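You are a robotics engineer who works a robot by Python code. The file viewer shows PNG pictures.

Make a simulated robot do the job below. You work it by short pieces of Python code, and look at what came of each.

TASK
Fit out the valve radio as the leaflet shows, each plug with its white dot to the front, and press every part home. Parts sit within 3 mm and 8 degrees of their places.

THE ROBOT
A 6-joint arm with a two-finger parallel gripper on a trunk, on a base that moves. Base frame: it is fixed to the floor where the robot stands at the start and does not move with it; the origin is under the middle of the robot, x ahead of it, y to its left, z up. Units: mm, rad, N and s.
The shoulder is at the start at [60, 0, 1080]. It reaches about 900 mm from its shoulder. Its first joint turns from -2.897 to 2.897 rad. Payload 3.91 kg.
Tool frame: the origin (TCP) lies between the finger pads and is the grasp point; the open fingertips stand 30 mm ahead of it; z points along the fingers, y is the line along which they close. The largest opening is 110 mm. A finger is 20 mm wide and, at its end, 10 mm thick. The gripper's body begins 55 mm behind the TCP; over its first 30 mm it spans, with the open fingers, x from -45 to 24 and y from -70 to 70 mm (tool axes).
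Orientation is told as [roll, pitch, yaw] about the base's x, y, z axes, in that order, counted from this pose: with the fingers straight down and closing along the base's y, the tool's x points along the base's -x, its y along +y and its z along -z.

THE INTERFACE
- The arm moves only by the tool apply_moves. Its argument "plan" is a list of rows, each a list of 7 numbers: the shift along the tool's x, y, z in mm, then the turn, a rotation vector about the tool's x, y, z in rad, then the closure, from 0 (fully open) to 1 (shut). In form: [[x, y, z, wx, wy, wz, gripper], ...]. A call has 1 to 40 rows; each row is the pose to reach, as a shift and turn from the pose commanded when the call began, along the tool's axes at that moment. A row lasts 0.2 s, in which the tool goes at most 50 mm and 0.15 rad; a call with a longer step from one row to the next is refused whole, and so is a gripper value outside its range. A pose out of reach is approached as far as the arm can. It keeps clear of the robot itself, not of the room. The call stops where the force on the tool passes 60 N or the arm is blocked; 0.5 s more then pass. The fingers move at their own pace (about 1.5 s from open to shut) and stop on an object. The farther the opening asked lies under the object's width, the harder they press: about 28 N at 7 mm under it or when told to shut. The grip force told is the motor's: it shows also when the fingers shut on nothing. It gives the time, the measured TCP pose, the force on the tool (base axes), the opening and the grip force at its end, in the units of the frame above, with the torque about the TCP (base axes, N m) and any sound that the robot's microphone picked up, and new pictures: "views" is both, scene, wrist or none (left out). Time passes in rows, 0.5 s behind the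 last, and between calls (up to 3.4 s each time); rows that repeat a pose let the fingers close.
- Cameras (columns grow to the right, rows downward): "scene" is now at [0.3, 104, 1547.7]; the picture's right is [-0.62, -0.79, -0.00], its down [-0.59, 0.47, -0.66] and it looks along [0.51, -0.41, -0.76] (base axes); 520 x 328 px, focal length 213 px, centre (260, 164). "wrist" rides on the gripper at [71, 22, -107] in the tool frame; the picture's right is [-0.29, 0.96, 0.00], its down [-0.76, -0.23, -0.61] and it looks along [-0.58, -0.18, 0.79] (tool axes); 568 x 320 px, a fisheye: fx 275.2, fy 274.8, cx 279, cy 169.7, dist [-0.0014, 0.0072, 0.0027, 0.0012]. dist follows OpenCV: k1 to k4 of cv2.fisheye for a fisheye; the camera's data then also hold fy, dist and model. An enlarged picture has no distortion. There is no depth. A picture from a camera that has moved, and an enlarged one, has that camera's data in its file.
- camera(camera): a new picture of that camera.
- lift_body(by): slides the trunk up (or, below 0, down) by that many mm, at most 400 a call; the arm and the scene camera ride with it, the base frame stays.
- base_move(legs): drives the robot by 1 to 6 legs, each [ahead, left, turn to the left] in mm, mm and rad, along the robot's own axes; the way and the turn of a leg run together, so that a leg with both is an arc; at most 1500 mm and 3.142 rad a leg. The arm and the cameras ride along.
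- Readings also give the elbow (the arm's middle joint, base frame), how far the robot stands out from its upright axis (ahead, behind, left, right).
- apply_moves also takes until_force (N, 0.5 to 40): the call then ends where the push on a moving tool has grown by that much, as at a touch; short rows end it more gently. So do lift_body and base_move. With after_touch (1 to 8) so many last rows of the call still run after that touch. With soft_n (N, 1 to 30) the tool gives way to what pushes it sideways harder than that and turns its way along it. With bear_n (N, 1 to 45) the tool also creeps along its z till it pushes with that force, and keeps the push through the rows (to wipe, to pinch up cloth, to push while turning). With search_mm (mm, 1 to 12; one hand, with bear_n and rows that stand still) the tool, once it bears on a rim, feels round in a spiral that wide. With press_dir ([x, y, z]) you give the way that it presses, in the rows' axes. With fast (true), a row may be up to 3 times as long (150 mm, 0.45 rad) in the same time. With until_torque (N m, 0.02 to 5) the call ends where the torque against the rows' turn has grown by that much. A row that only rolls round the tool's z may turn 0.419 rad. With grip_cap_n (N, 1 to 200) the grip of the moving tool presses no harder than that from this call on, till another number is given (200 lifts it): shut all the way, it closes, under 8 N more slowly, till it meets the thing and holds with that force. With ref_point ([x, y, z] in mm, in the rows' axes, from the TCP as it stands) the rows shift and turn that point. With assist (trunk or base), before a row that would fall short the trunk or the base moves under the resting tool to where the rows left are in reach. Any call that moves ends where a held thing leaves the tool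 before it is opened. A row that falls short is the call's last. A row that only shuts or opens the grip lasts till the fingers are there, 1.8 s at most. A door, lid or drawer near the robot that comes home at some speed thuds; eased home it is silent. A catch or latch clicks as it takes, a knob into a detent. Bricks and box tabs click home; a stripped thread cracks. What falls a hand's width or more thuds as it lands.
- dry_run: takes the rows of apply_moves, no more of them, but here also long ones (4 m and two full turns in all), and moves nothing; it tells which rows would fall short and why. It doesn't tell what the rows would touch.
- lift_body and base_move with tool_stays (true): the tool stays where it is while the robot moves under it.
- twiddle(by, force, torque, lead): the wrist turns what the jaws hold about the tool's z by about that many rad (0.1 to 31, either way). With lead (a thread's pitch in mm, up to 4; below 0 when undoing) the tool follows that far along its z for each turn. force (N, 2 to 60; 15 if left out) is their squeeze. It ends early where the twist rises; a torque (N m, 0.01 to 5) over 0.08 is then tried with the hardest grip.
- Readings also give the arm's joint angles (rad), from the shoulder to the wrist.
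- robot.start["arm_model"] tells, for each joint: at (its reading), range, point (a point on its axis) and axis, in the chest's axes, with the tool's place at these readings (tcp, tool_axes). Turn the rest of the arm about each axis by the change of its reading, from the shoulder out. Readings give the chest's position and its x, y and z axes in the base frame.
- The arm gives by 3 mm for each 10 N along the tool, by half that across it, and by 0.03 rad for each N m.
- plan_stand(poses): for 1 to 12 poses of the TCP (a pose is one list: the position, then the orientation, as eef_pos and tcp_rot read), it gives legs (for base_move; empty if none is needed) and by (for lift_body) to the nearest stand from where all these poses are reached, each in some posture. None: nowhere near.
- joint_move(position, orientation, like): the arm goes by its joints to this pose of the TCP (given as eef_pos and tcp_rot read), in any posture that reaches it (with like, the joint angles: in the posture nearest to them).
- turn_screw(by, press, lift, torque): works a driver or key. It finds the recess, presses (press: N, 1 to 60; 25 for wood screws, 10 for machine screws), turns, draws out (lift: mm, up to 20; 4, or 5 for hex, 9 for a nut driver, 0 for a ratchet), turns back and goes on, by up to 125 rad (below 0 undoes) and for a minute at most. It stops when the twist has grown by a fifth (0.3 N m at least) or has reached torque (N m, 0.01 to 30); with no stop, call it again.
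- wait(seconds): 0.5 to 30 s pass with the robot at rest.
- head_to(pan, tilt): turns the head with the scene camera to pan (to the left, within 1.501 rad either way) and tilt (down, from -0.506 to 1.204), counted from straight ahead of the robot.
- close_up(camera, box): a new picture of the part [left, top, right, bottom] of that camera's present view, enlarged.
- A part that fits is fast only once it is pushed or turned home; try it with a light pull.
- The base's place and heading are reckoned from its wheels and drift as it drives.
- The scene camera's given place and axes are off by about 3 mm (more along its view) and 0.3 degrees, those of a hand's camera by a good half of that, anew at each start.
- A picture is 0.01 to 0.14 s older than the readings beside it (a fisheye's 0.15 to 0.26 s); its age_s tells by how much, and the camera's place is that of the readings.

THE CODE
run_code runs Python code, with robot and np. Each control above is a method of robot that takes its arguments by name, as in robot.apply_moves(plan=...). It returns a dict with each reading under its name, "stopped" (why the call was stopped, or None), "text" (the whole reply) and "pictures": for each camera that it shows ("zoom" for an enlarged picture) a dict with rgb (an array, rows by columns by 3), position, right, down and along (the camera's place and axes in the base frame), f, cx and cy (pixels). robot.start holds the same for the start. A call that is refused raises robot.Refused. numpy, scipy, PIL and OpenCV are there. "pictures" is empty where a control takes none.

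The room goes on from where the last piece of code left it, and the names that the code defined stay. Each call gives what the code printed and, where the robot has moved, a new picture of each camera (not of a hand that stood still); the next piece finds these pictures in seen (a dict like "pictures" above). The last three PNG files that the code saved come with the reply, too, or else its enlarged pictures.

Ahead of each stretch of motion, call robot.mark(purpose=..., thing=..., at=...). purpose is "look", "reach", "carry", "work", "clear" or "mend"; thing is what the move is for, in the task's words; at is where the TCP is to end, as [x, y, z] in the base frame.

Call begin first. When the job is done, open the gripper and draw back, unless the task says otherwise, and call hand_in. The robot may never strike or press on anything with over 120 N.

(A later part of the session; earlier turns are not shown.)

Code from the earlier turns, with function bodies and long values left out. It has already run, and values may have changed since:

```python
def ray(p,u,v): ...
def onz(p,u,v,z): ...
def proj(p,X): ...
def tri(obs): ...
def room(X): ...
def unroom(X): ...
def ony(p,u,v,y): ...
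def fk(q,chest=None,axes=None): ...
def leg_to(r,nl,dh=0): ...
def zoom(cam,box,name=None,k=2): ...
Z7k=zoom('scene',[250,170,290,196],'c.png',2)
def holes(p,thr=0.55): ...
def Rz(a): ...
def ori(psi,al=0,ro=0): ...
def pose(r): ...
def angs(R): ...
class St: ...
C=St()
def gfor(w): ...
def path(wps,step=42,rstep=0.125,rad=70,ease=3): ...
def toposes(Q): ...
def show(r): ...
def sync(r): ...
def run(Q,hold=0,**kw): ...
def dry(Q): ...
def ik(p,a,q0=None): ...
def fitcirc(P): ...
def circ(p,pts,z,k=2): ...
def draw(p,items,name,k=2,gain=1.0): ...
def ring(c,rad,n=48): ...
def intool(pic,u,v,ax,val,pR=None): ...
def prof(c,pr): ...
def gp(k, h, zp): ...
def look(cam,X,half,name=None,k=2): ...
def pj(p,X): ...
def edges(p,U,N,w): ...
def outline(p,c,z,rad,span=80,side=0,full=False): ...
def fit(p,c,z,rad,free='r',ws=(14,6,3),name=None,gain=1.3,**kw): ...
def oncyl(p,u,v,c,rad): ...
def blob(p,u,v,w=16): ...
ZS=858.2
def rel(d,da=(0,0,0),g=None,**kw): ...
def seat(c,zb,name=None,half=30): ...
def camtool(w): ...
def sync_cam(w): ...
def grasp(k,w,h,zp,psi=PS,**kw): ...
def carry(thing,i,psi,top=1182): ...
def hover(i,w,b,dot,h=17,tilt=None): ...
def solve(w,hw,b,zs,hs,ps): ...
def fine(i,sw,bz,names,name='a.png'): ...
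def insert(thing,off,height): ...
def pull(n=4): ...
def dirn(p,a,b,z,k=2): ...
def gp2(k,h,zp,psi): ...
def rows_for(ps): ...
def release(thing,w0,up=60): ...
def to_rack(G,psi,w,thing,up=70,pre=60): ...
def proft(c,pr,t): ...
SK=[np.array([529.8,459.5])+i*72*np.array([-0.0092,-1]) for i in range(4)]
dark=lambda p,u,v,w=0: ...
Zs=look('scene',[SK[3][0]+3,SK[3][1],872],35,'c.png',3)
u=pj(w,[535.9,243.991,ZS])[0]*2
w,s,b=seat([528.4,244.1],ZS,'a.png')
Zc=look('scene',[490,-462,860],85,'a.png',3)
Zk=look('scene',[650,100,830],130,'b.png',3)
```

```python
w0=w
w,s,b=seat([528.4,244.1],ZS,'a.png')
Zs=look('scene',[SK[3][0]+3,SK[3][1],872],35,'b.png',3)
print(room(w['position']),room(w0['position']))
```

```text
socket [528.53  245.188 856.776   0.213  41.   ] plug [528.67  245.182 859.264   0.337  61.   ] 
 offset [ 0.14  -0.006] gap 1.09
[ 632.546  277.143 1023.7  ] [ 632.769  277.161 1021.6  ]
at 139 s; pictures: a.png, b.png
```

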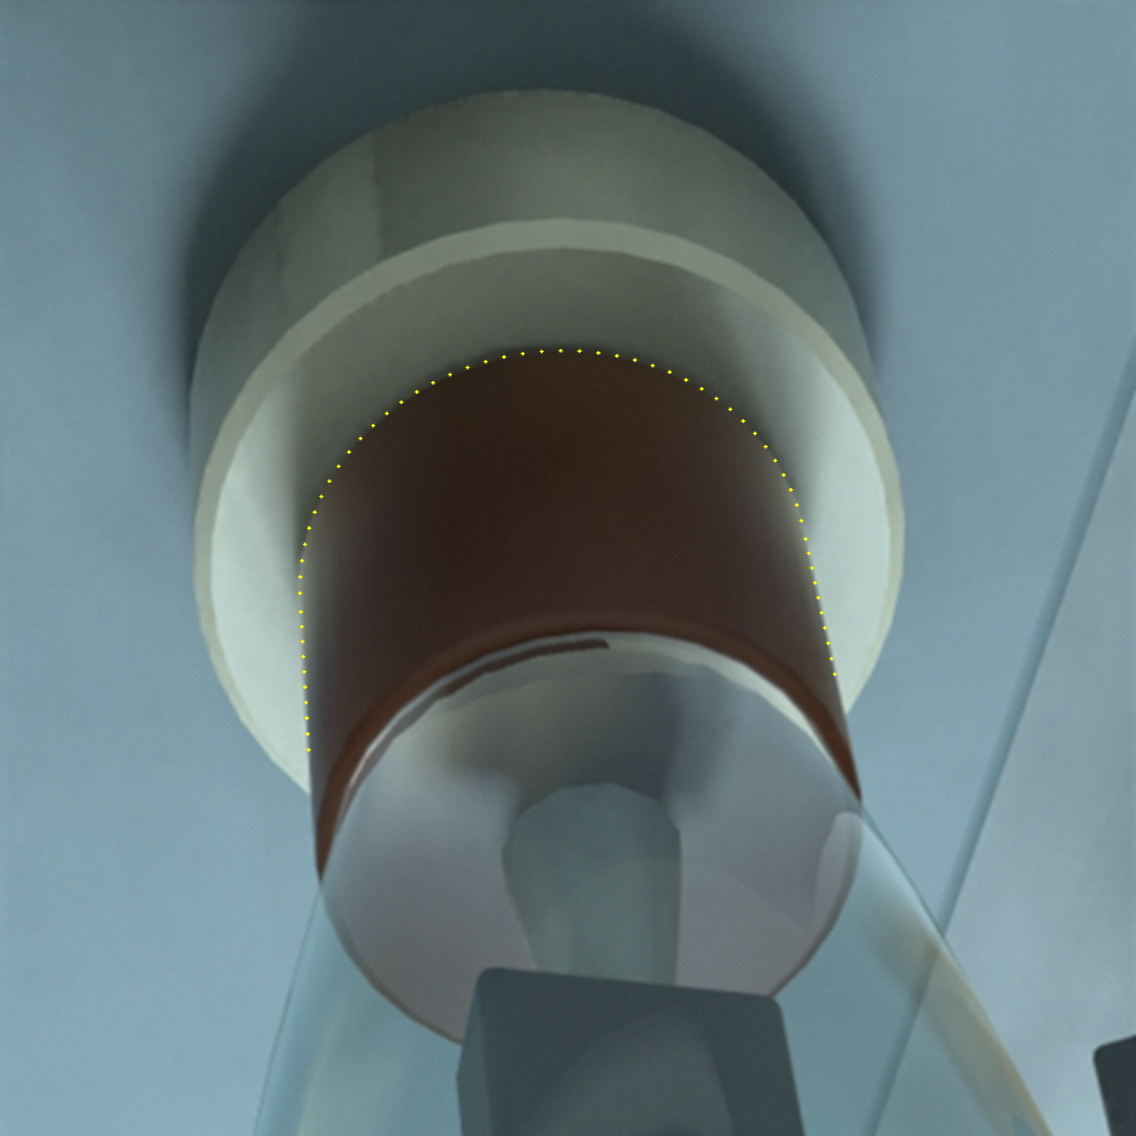

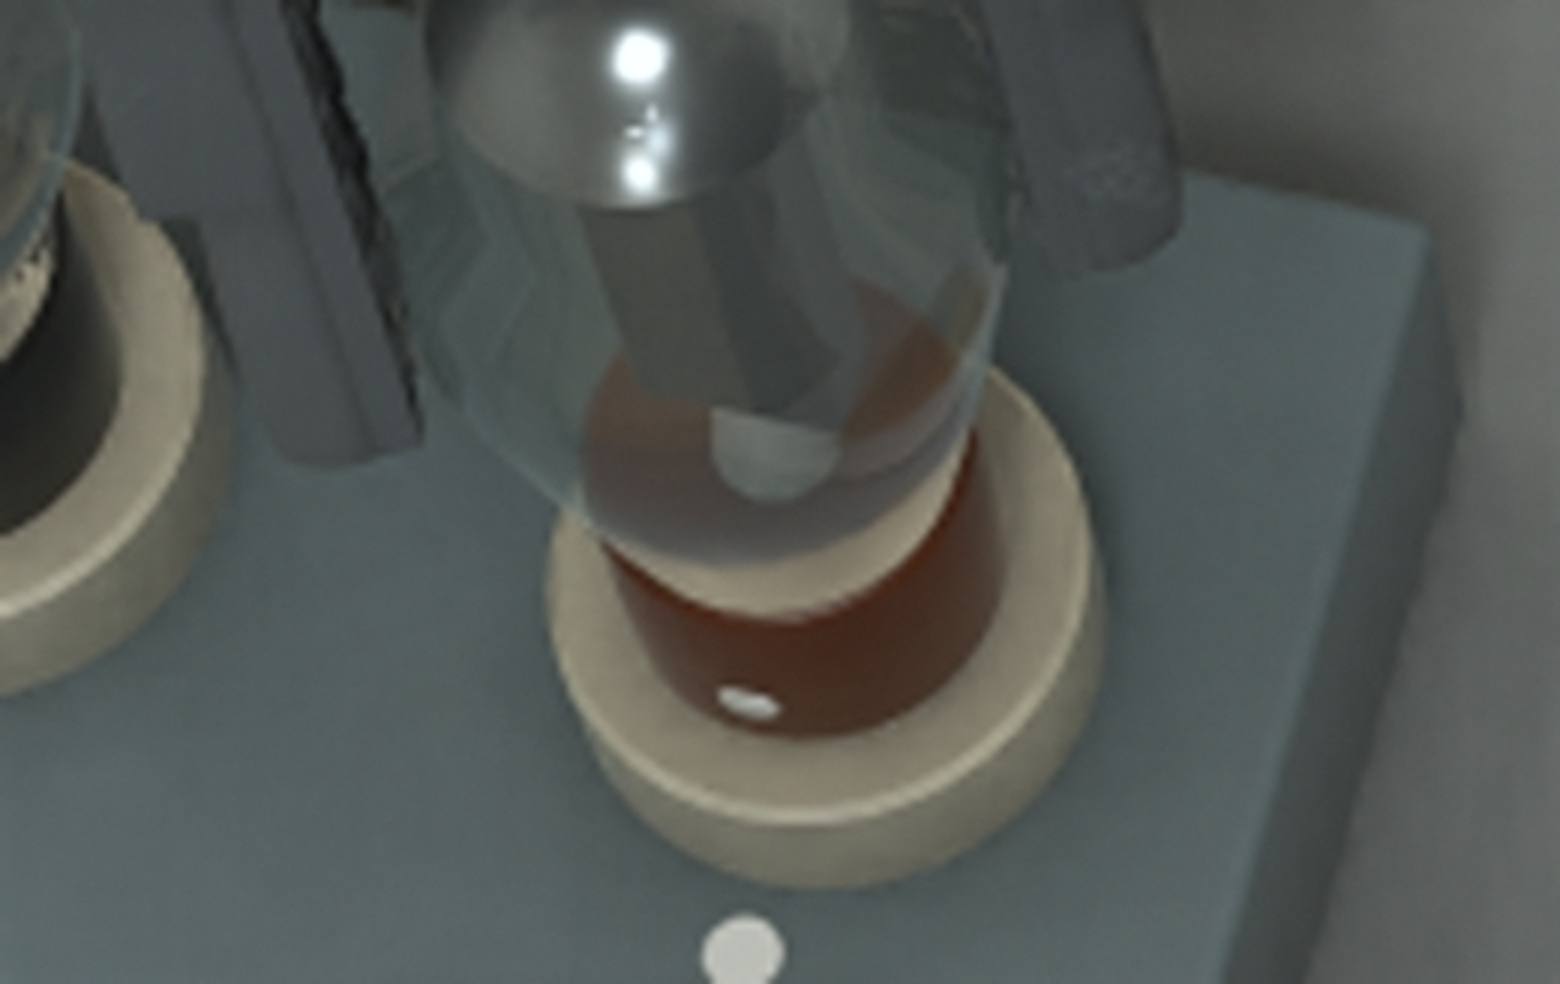

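```python
robot.mark(purpose='work',thing='tall valve',at=(np.array(C.r['eef_pos'])-[0,0,1.5]).tolist())
r=run(rel([0,0,-16],step=1.8,ease=1),until_force=32)
w,s,b=seat([528.4,244.1],ZS,'a.png')
for z in (895,903): print(z,circ(Zc,[(824,340),(860,440),(950,522),(1040,550),(1115,524),(1142,450),(1090,340),(1000,266),(920,246),(850,275)],z,3),room(onz(Zc,987/3,393/3,z)))
print('foot',circ(Zc,[(447,490),(480,555),(545,608),(630,634)],801,3))
print('leaflet foot',room(onz(Zc,66/3,852/3,803)))
print('black knob',circ(Z7k,[(441,314),(535,229),(628,315),(535,400)],821),circ(Z7k,[(407,395),(440,452),(530,485),(620,455),(655,398)],801))
print('extractor',room(onz(Zk,510/3,381/3,801)),[room(onz(Zk,500/3,236/3,z)) for z in (860,880)])
```

```text
t 141.5 tcp [533.7 248.  943.1] ang [-2.658  0.341  0.003] F [-0.9 -0.1  1.3] T [-0.03  0.1   0.04] gap 43.9 gf 27.8 stop stopped in row 9: the force on the tool changed by as much as was asked; the commanded pose now lies on the row's line, as far along as the tool got q [-0.922, 0.873, 0.0, 1.51, 0.161, 1.075, -2.796]
  > joints allow a turn about the tool's z of: [5.76, -0.175]
  > stopped in row 9: the force on the tool changed by as much as was asked; the commanded pose now lies on the row's line, as far along as the tool got
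socket [528.238 246.099 857.601   0.209  41.   ] plug [528.525 246.183 858.993   0.25   61.   ] 
 offset [0.287 0.084] gap -0.01
895 [ 502.016 -472.596   24.208    0.18 ] [ 502.686 -473.59   895.   ]
903 [ 499.231 -466.395   23.932    0.178] [ 499.893 -467.378  903.   ]
foot [ 500.258 -467.538   24.073    0.21 ]
leaflet foot [ 417.052 -366.56   803.   ]
black knob [617.748 101.406  14.898   0.038] [617.462 101.185  20.731   0.152]
extractor [683.658 180.99  801.   ] [array([694.43 , 185.003, 860.   ]), array([682.583, 181.947, 880.   ])]
at 141 s; pictures: scene, wrist, a.png
```

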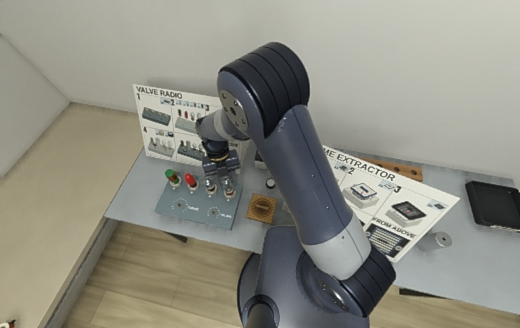

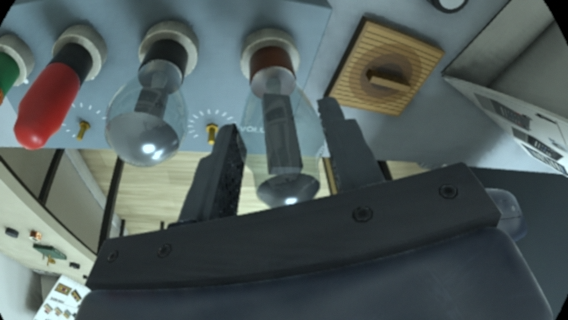

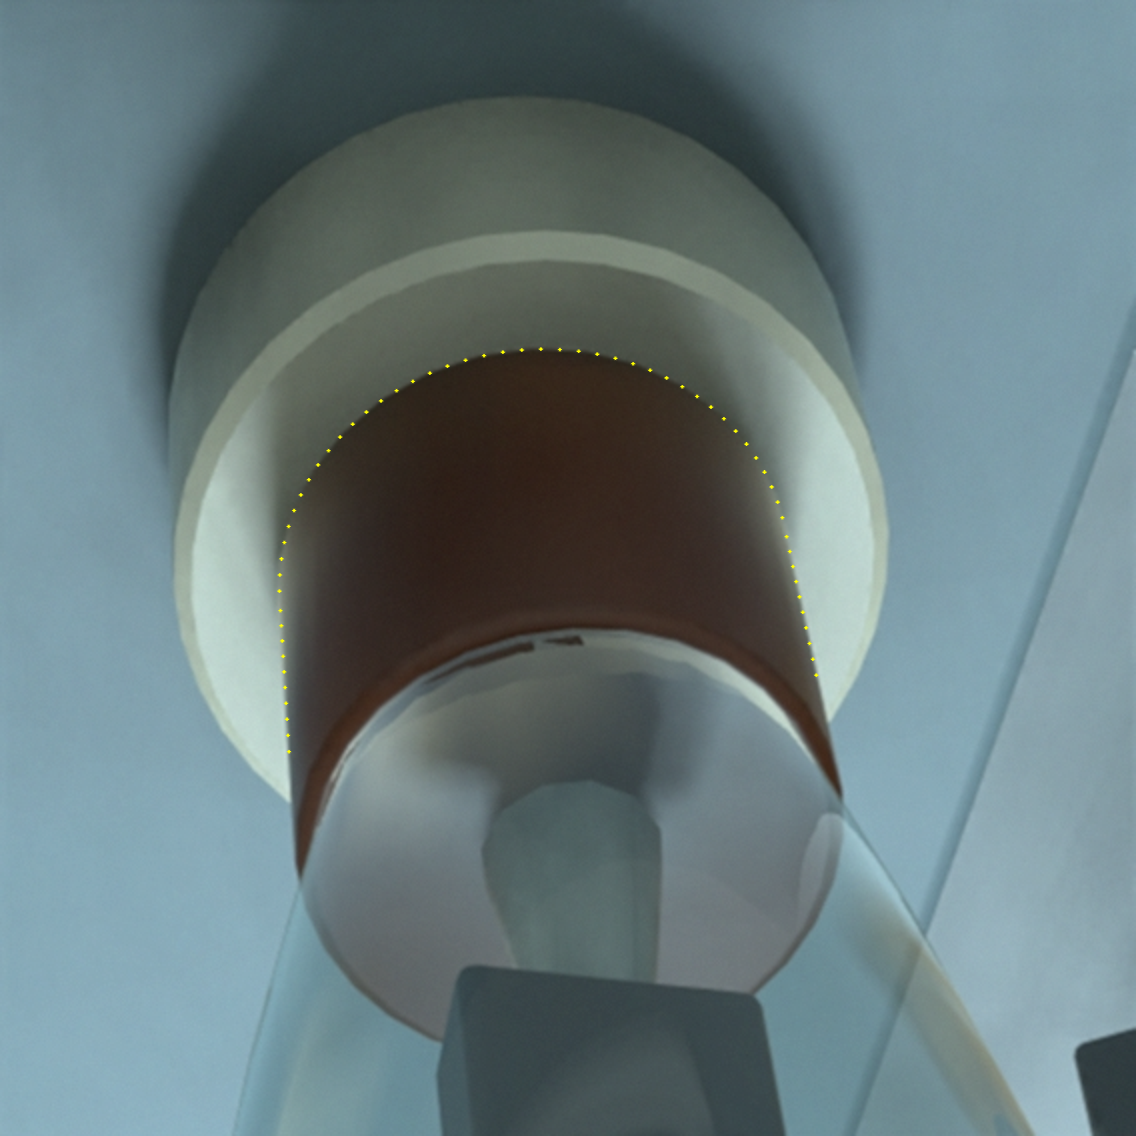

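```python
r=run(rel([0,0,2.0],step=1,ease=1),hold=2)
w,s,b=seat([528.4,244.1],ZS)
```

```text
t 142.3 tcp [533.3 247.6 943.4] ang [-2.66   0.331 -0.001] F [-0.3  1.8 -4.5] T [ 0.23 -0.11  0.01] gap 43.9 gf 28.4 stop None q [-0.922, 0.864, 0.0, 1.525, 0.164, 1.058, -2.8]
  > mean force: [2.29, 1.51, -5.09]
  > joints allow a turn about the tool's z of: [5.76, -0.175]
socket [529.348 245.85  856.636   0.193  41.   ] plug [529.316 245.691 857.628   0.236  61.   ] 
 offset [-0.031 -0.159] gap -0.41
at 142 s; pictures: scene, wrist, 271_zoom.png
```

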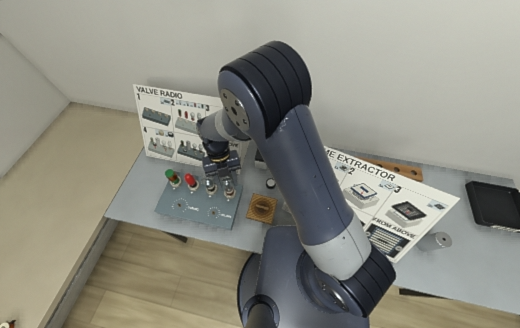

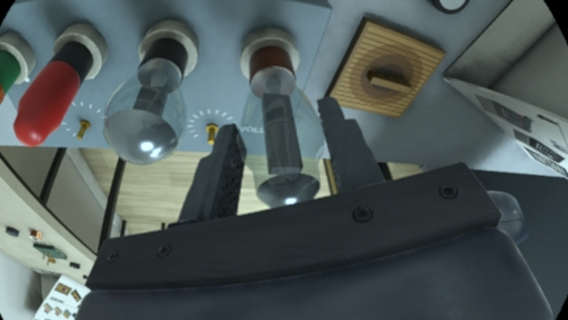

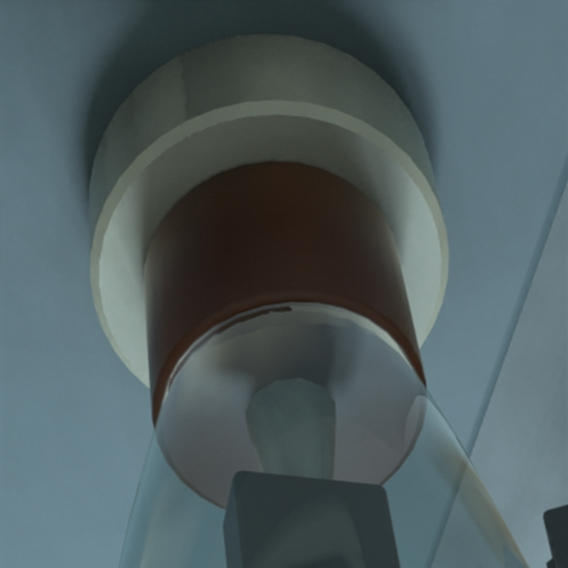

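```python
release('tall valve',55)
CAN=np.array([494,-463,801.]);psi=1.29;A2=0.25
def gat(b,h,zp,psi,al): return np.array([b[0]-zp*np.sin(al)*np.cos(psi),b[1]-zp*np.sin(al)*np.sin(psi),b[2]+h+zp*np.cos(al)])
G=gat(CAN,78,12,psi,A2)
robot.mark(purpose='reach',thing='screening can',at=unroom(G).tolist())
P=room(C.p)
Q=path([(P+[0,0,120],C.a,C.g),([630,50,1160],(2.8,.3),gfor(62)),([615,-300,1165],(1.8,A2),gfor(62)),([G[0],G[1]-25,1140],(psi,A2),gfor(62)),(G+[0,0,62],(psi,A2),gfor(62))],step=45,rstep=.138,rad=[50,120,100,60])
t=robot.dry_run(plan=rows_for(toposes(Q)))['text'];print(len(Q),t);assert 'every row' in t
print(ik(G,(psi,A2)))
r=run(Q,hold=2)
W17=look('wrist',CAN+[0,0,60],60)
draw(W17,[(prof(CAN,[(0,24),(100,24)]),(255,255,0))],'a.png',2,1.2)
Zr=look('scene',[500,350,880],150,'b.png',3)
```

```text
t 143.8 tcp [532.1 245.8 944.5] ang [-2.658  0.331  0.001] F [0.2 0.2 0.1] T [-0.   -0.01 -0.03] gap 55.1 gf 0.0 stop None q [-0.922, 0.864, 0.0, 1.524, 0.162, 1.059, -2.8]
  > joints allow a turn about the tool's z of: [5.76, -0.175]
27 every row is in reach
(array([ 1.199,  0.955,  0.   ,  1.562,  0.208,  0.836, -2.639]), np.float64(2.077034135747392e-30), [array([312.288, -94.763, 978.369]), array([ 312.354,  -94.482, 1143.969]), array([ 345.36 , -177.184, 1207.261]), array([ 415.923, -354.065, 1379.144]), array([ 430.061, -390.105, 1274.407]), array([ 479.164, -514.61 , 1089.226]), array([ 483.987, -497.937, 1021.412])])
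t 150.4 tcp [ 491.7 -466.6  955.5] ang [1.291 0.244 0.003] F [-0.1  0.9 -0.9] T [ 0.   -0.04 -0.01] gap 61.4 gf 0.1 stop None q [1.197, 0.803, 0.0, 1.587, 0.18, 0.956, -2.601]
  > mean force: [0.05, 0.27, -0.16]
  > joints allow a turn about the tool's z of: [5.585, -0.349]
at 150 s; pictures: scene, wrist, a.png, b.png
```

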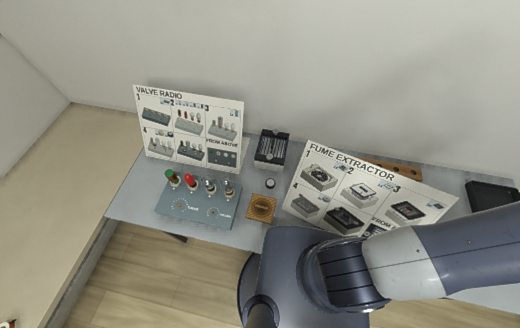

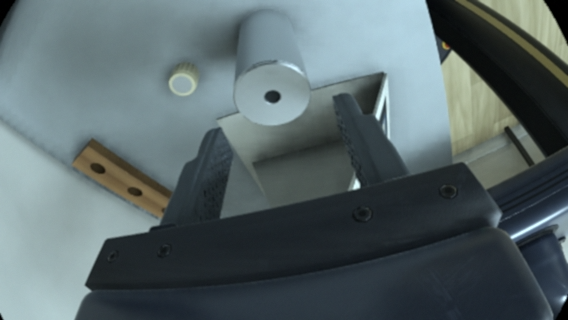

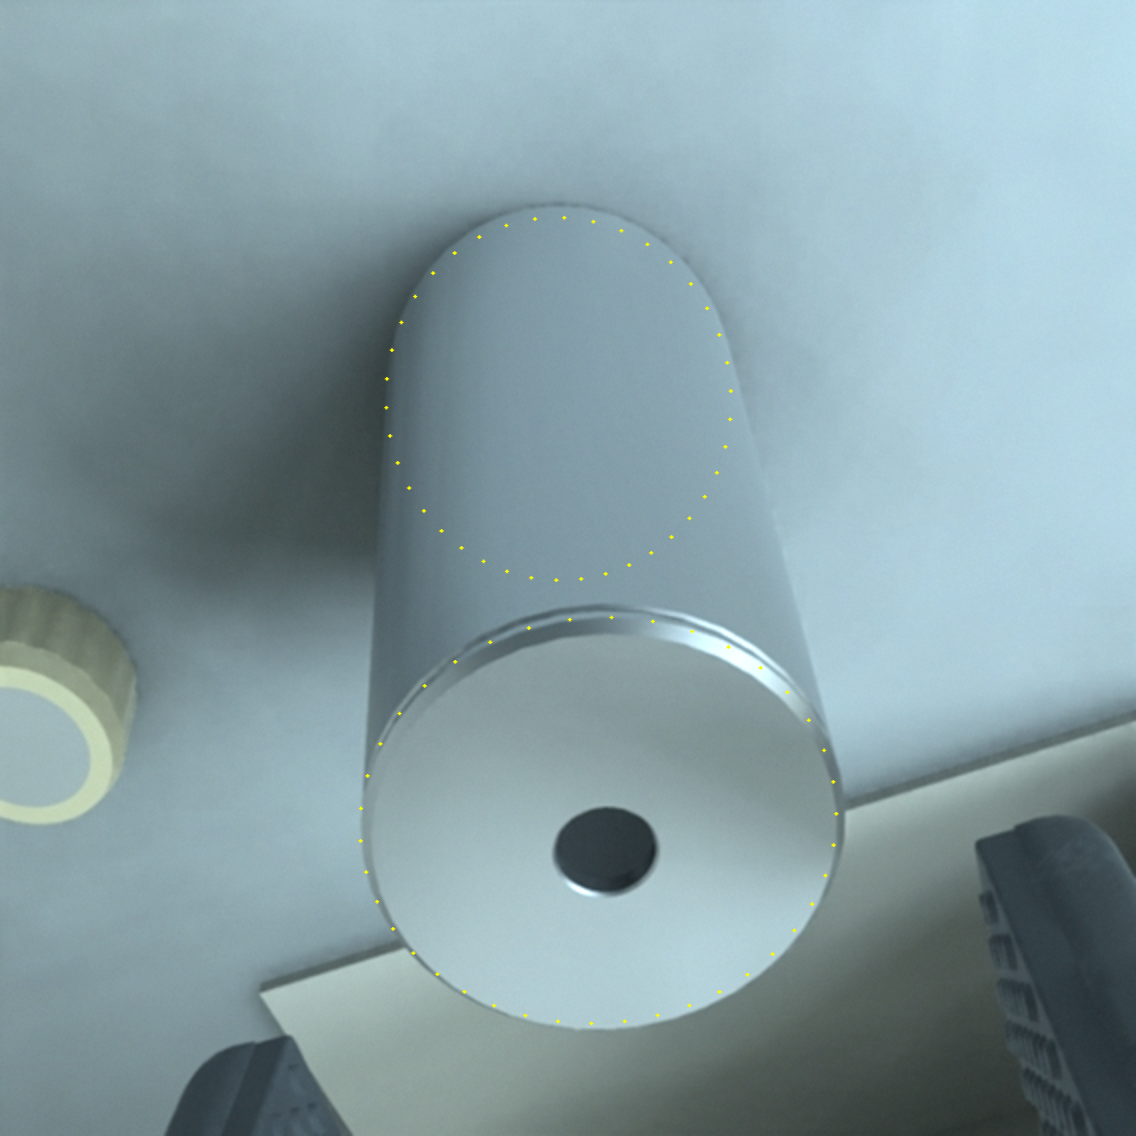

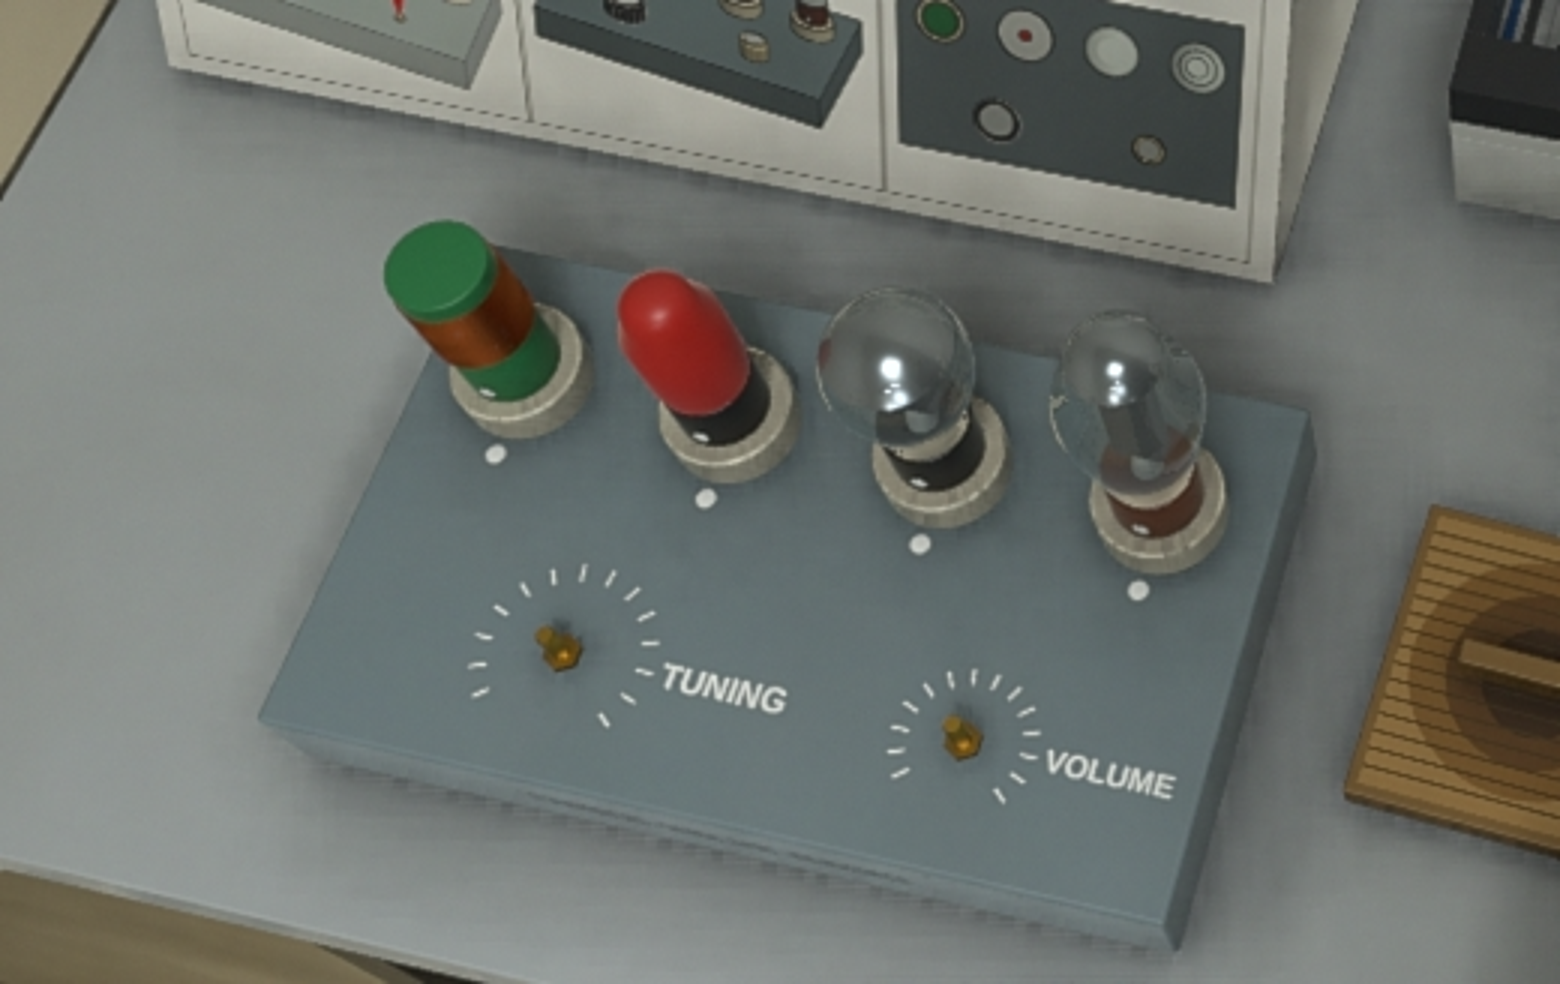

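```python
for z in (797,799,801): print(z,fit(W17,CAN,z,24,side=40,ws=(12,6,3)))
for z in (899,901,903): print(z,circ(W17,[(374,835),(440,695),(606,633),(770,695),(833,820),(760,975),(597,1029),(430,965)],z),room(onz(W17,606/2,851/2,z)))
W17k=look('wrist',[580,-475,812],24,'b.png')
b=fit(W17,CAN,800,24,side=40,ws=(12,6,3));sync_cam(W17)
G=gat([b[0],b[1],800],78,12,psi,A2)
Q=path([(G+[0,0,45],(psi,A2),C.g),(G,(psi,A2),C.g)],step=16,rad=6)
Qc=Q[-1:].copy();Qc[0,6]=1
r=run(np.vstack([Q,Q[-1:],Qc]))
W18=look('wrist',CAN+[0,0,55],60)
b=fit(W18,CAN,800,24,side=40,ws=(16,8,3));p,R=camtool(W18);BT=R.T@(unroom([b[0],b[1],800])-p);print(b,BT,angs(R))
draw(W18,[(prof([b[0],b[1],800],[(0,b[2]),(100,b[2])]),(255,255,0))],'a.png',2,1.2)
```

```text
797 [ 493.855 -462.303   24.401    0.161   61.   ]
799 [ 493.454 -463.026   24.198    0.143   61.   ]
801 [ 493.063 -463.751   24.       0.16    61.   ]
899 [ 494.948 -460.374   23.827    0.225] [ 494.746 -460.594  899.   ]
901 [ 494.252 -461.641   23.493    0.222] [ 494.053 -461.857  901.   ]
903 [ 493.556 -462.907   23.158    0.219] [ 493.36 -463.12  903.  ]
t 153.2 tcp [ 493.  -466.9  889.7] ang [ 1.283  0.253 -0.003] F [-0.5 -0.7 -0.3] T [-0.01 -0.01  0.02] gap 46.8 gf 27.9 stop None q [1.199, 0.955, 0.0, 1.567, 0.213, 0.831, -2.637]
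  > mean force: [-0.08, 0.03, 0.0]
  > joints allow a turn about the tool's z of: [5.585, -0.349]
[ 493.771 -464.384   24.341    0.125   61.   ] [20.122 -0.241 88.402] [ 1.284  0.253 -0.003]
at 153 s; pictures: scene, wrist, b.png, a.png
```

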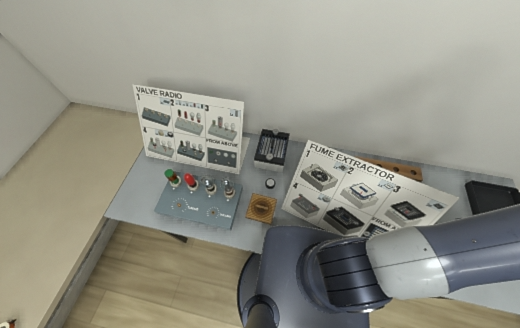

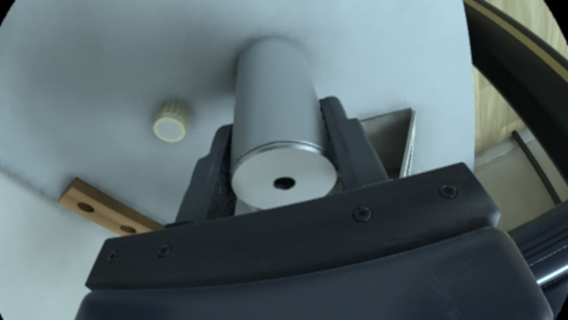

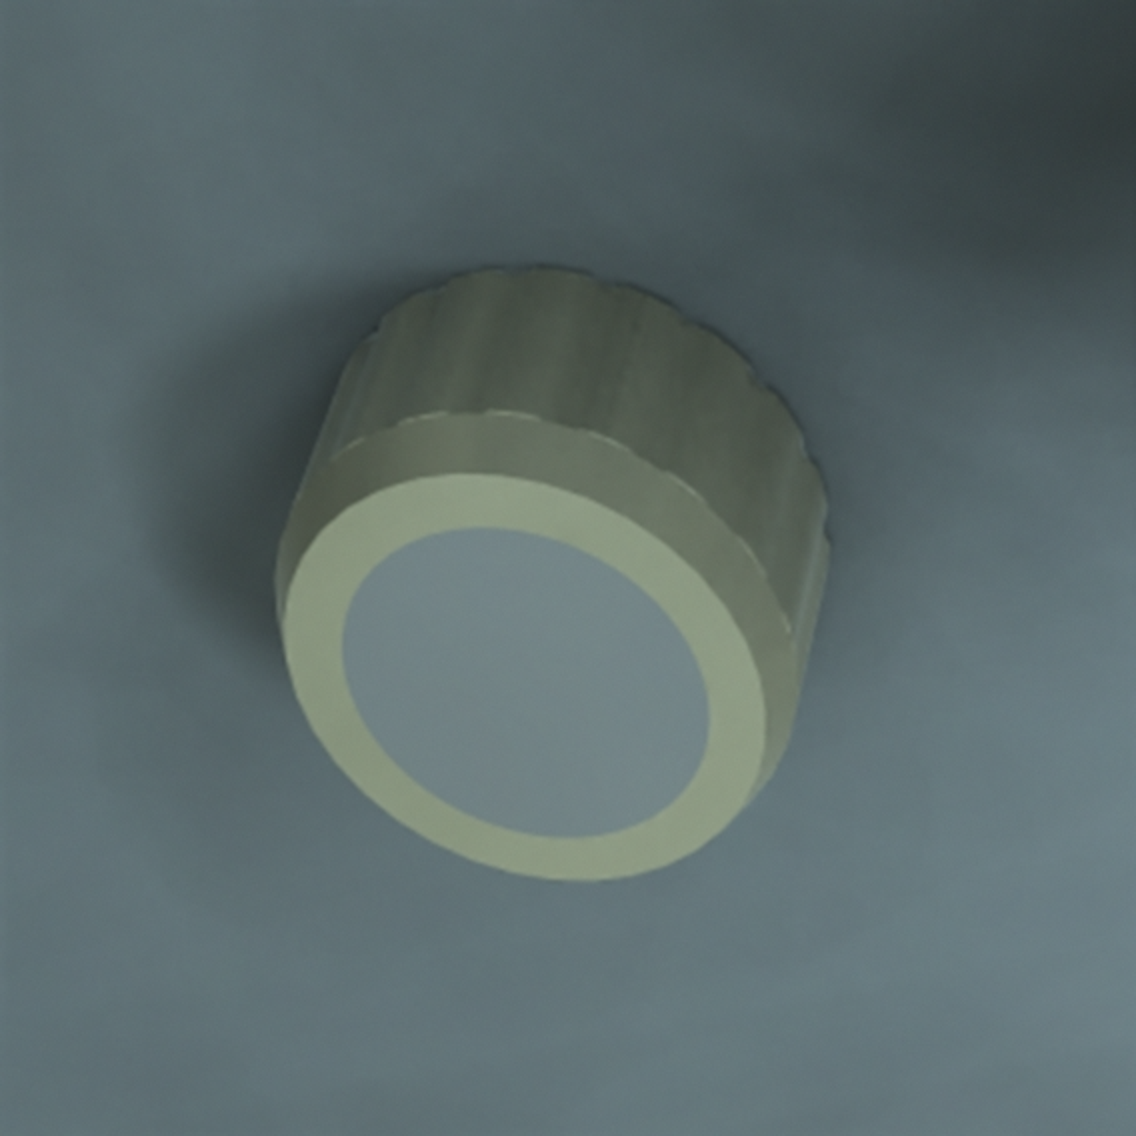

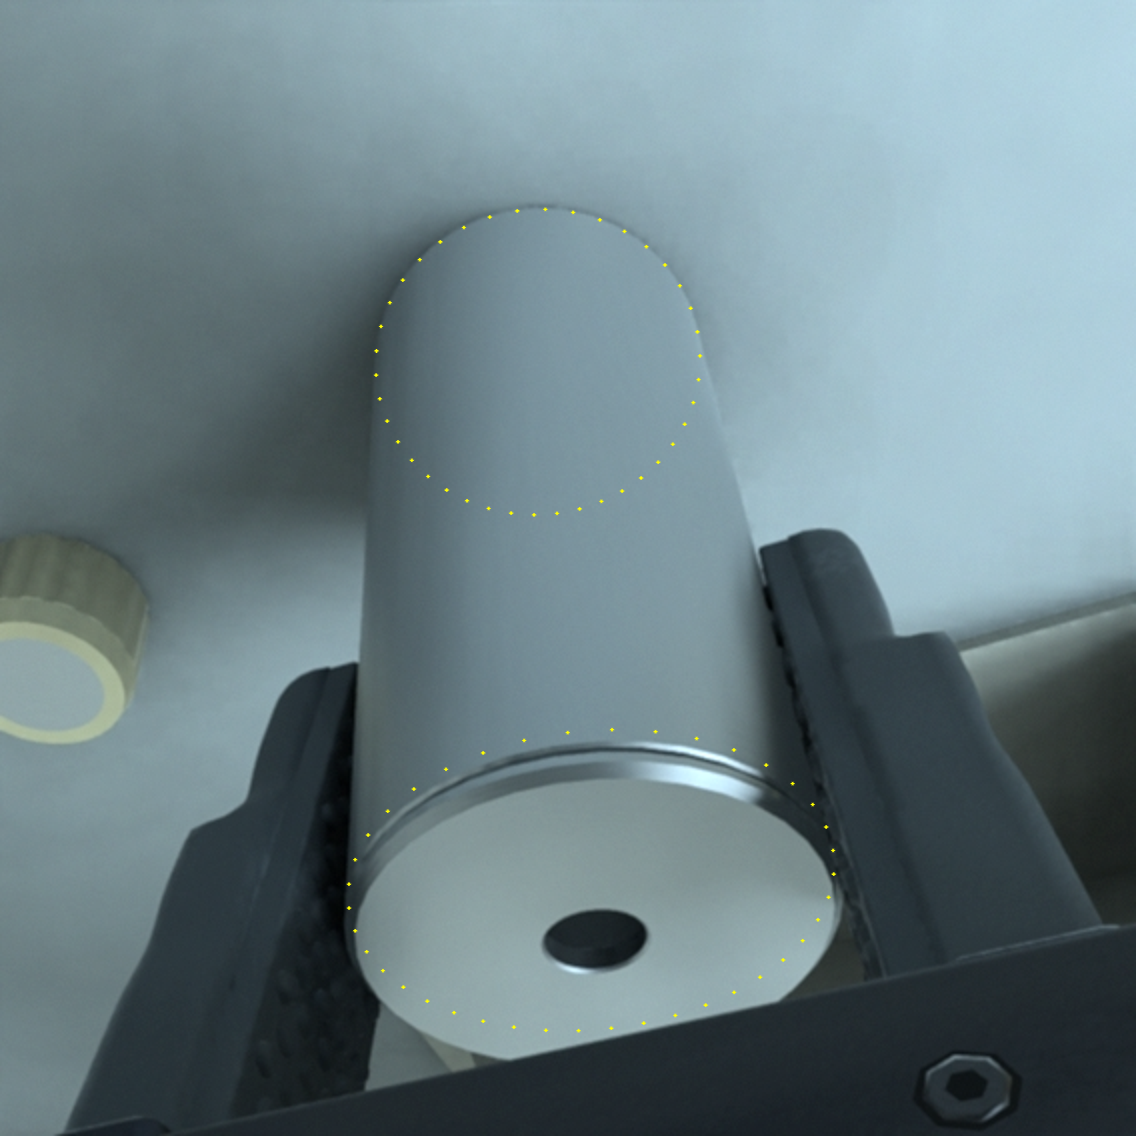

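```python
print('small knob',[circ(W17k,[(342,648),(385,555),(487,527),(640,590),(710,720),(660,812),(565,837),(410,770)],z) for z in (818,820,822)],circ(W17k,[(385,315),(490,270),(560,268),(650,295),(730,345),(790,410),(823,485)],800))
SK[1]=np.array([529.6,388.0])
a=(2.6,0.253,-0.003)
def tcp_for(X,a,bt): return room(unroom(X)-ori(*a)@bt)
H=tcp_for([*SK[1],940],a,BT)
robot.mark(purpose='carry',thing='screening can',at=unroom(tcp_for([*SK[1],844],a,BT)).tolist())
sync_cam(W18);P=room(C.p)
Q=path([(P+[0,-8,305],C.a,1),([615,-290,1205],(1.5,.253),1),([620,100,1200],(2.2,.253),1),(H+[0,0,110],a,1),(H,a,1)],step=45,rstep=.138,rad=[45,100,100,50],ease=4)
t=robot.dry_run(plan=rows_for(toposes(Q)))['text'];print(len(Q),t);assert 'every row' in t
print(Q[5:12,:3])
r=run(Q,hold=3)
w=look('wrist',[*SK[1],895],55,'a.png')
Zs=look('scene',[SK[1][0]+3,SK[1][1],895],50,'b.png',3)
```

```text
small knob [array([ 583.958, -475.214,    9.972,    0.124]), array([ 582.718, -475.889,    9.883,    0.123]), array([ 581.478, -476.563,    9.793,    0.122])] [ 582.442 -476.015   14.152    0.04 ]
32 every row is in reach
[[ 492.51  -472.025 1091.264]
 [ 492.51  -473.195 1135.85 ]
 [ 496.362 -468.518 1179.353]
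 [ 517.897 -436.469 1197.567]
 [ 542.52  -399.328 1199.452]
 [ 566.914 -362.037 1201.312]
 [ 587.684 -322.631 1202.788]]
t 161.1 tcp [ 531.7  385.8 1028.5] ang [ 2.601  0.249 -0.003] F [-0.9 -1.  -0.6] T [ 0.05 -0.02 -0.02] gap 46.8 gf 27.3 stop None q [-1.038, 0.813, 0.0, 1.26, 0.284, 1.077, -1.695]
  > mean force: [-0.02, 0.02, -0.4]
  > joints allow a turn about the tool's z of: [4.712, -1.222]
at 161 s; pictures: scene, wrist, a.png, b.png
```

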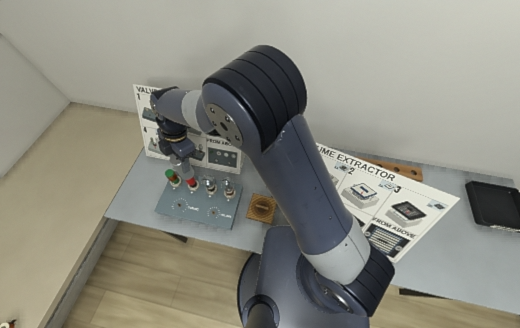

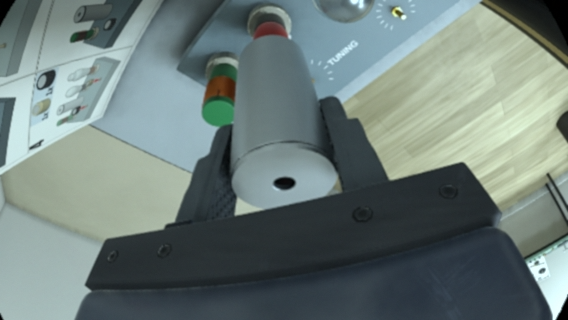

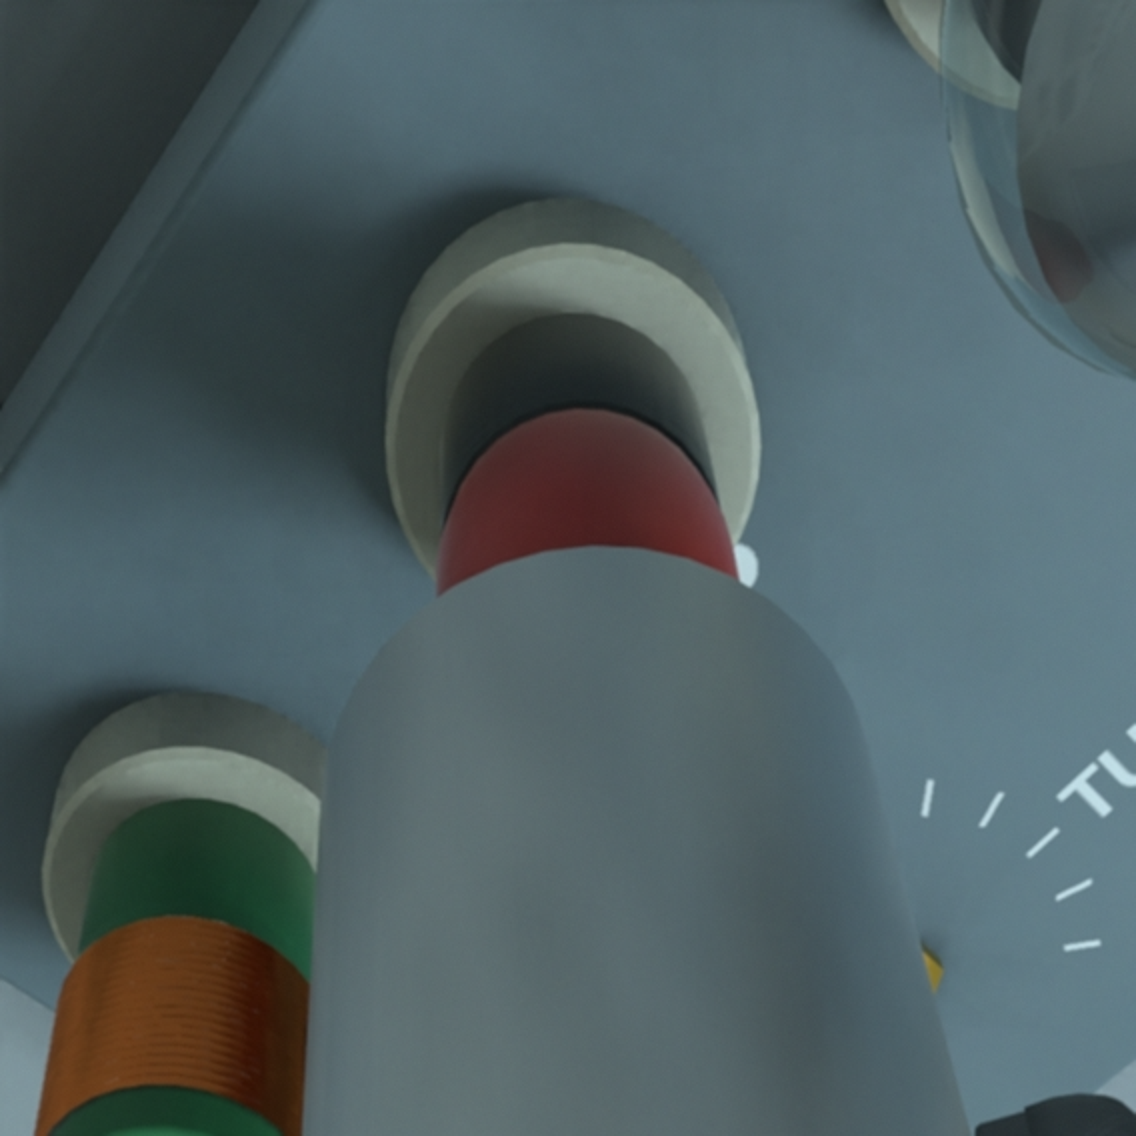

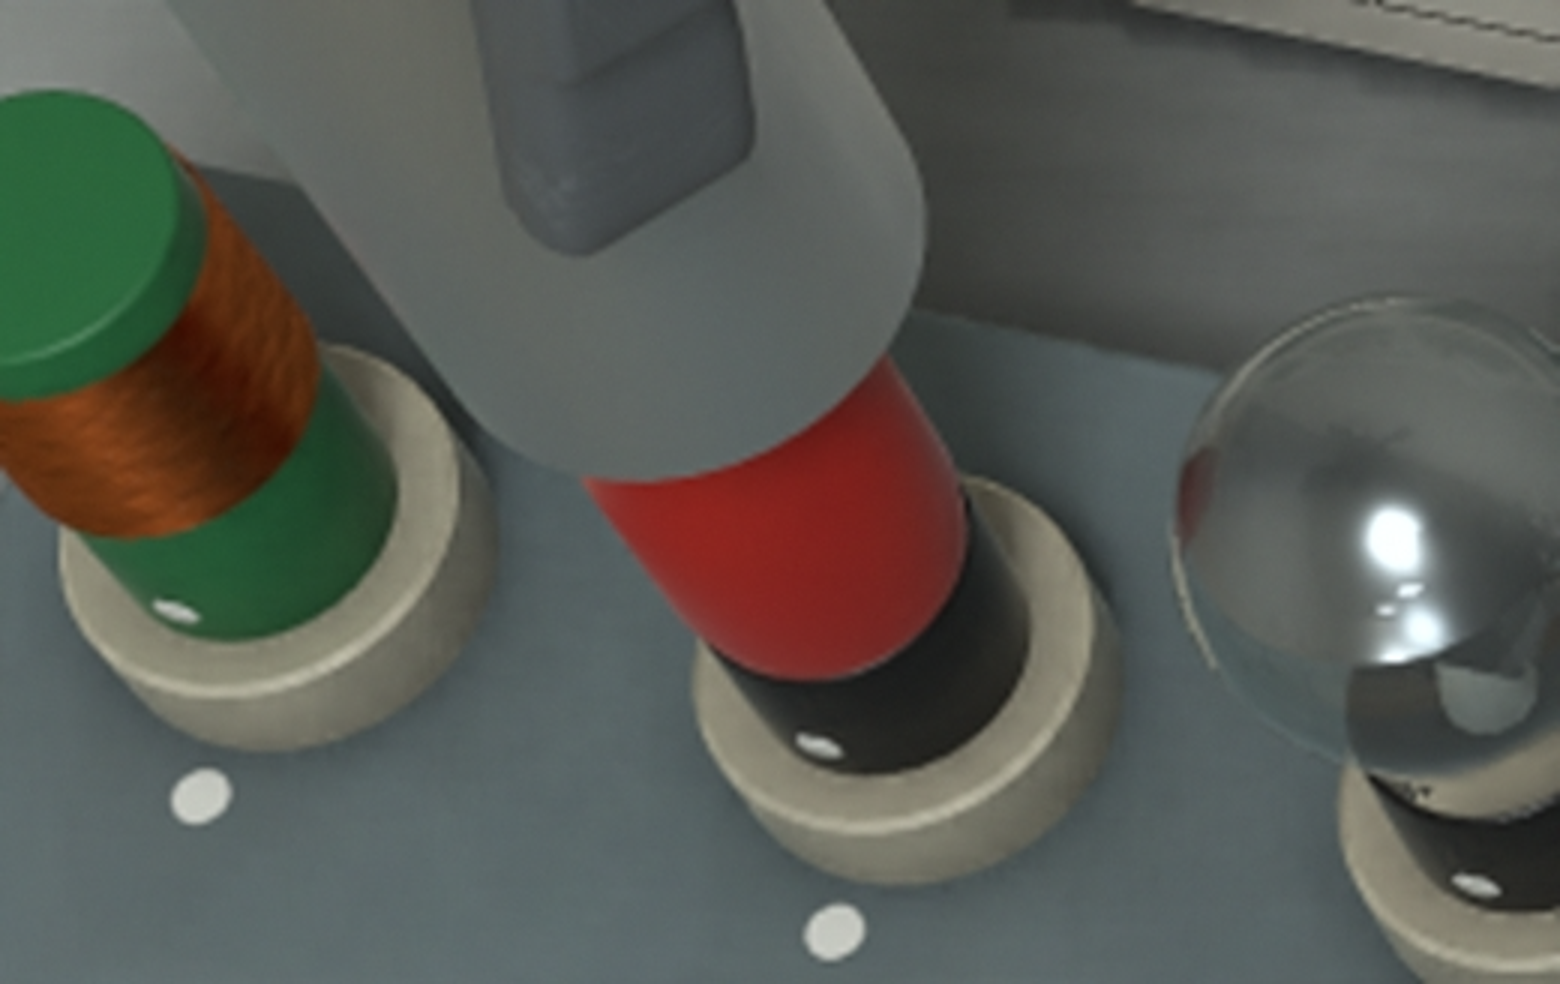

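```python
def sl(p,X,z): o=room(p['position']);return (o+(np.array(X)-o)*(z-o[2])/(X[2]-o[2]))[:2]
def fixr(p,c,rad): v=room(p['position'])[:2]-c[:2];return c[:2]+(c[2]-rad)*v/np.linalg.norm(v)
p,R=camtool(w);B=room(p+R@BT)
s=fit(w,SK[1],ZS-1.3,21,span=85,ws=(12,5,3));cw=fit(w,B,B[2],24.3,ws=(6,3),side=20)
ss=fit(Zs,circ(Zs,[(755,715),(800,762),(870,775),(950,752),(1010,690),(1028,625)],ZS,3),ZS,14.95,ws=(4,2),span=70)
cs=fit(Zs,circ(Zs,[(470,410),(540,465),(640,484),(780,447),(880,360),(926,220)],B[2],3),B[2],24.3,ws=(4,2),span=80)
print(B,s,cw,ss,cs)
for dz in (-1,0,1): print(B[2]+dz,sl(w,[*fixr(w,cw,24.3),B[2]],B[2]+dz)-fixr(w,s,21),sl(Zs,[*fixr(Zs,cs,24.3),B[2]],B[2]+dz)-fixr(Zs,ss,14.9))
```

```text
[530.623 386.814 939.024] [528.774 386.869  21.147   0.072  41.   ] [530.856 386.736  24.303   0.36   61.   ] [532.38  386.544  14.89    0.007  41.   ] [536.883 386.999  23.888   0.064  41.   ]
938.0236598334886 [1.562 0.353] [5.195 1.234]
939.0236598334886 [ 1.976 -0.036] [4.77  0.755]
940.0236598334886 [ 2.39  -0.425] [4.344 0.276]
at 161 s; pictures: none, as the robot has not moved
```

```python
P=room(C.p)+[-3.3,0.8,0];a=C.a+[0,0.003,0]
r=run(path([(P+[0,0,-12],a,1),(P+[0,0,-76],a,1)],step=16,rad=6),hold=3)
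w=look('wrist',[*SK[1],860],38,'a.png')
Zs=look('scene',[SK[1][0]+3,SK[1][1],865],38,'b.png',3)
```

```text
t 163.2 tcp [528.8 386.9 952. ] ang [2.6   0.256 0.004] F [-0.1  0.7  0.3] T [-0.03  0.03  0.  ] gap 46.8 gf 27.4 stop None q [-1.044, 0.948, 0.0, 1.285, 0.321, 0.932, -1.747]
  > mean force: [0.02, -0.14, -0.44]
  > joints allow a turn about the tool's z of: [4.712, -1.222]
at 163 s; pictures: scene, wrist, a.png, b.png
```

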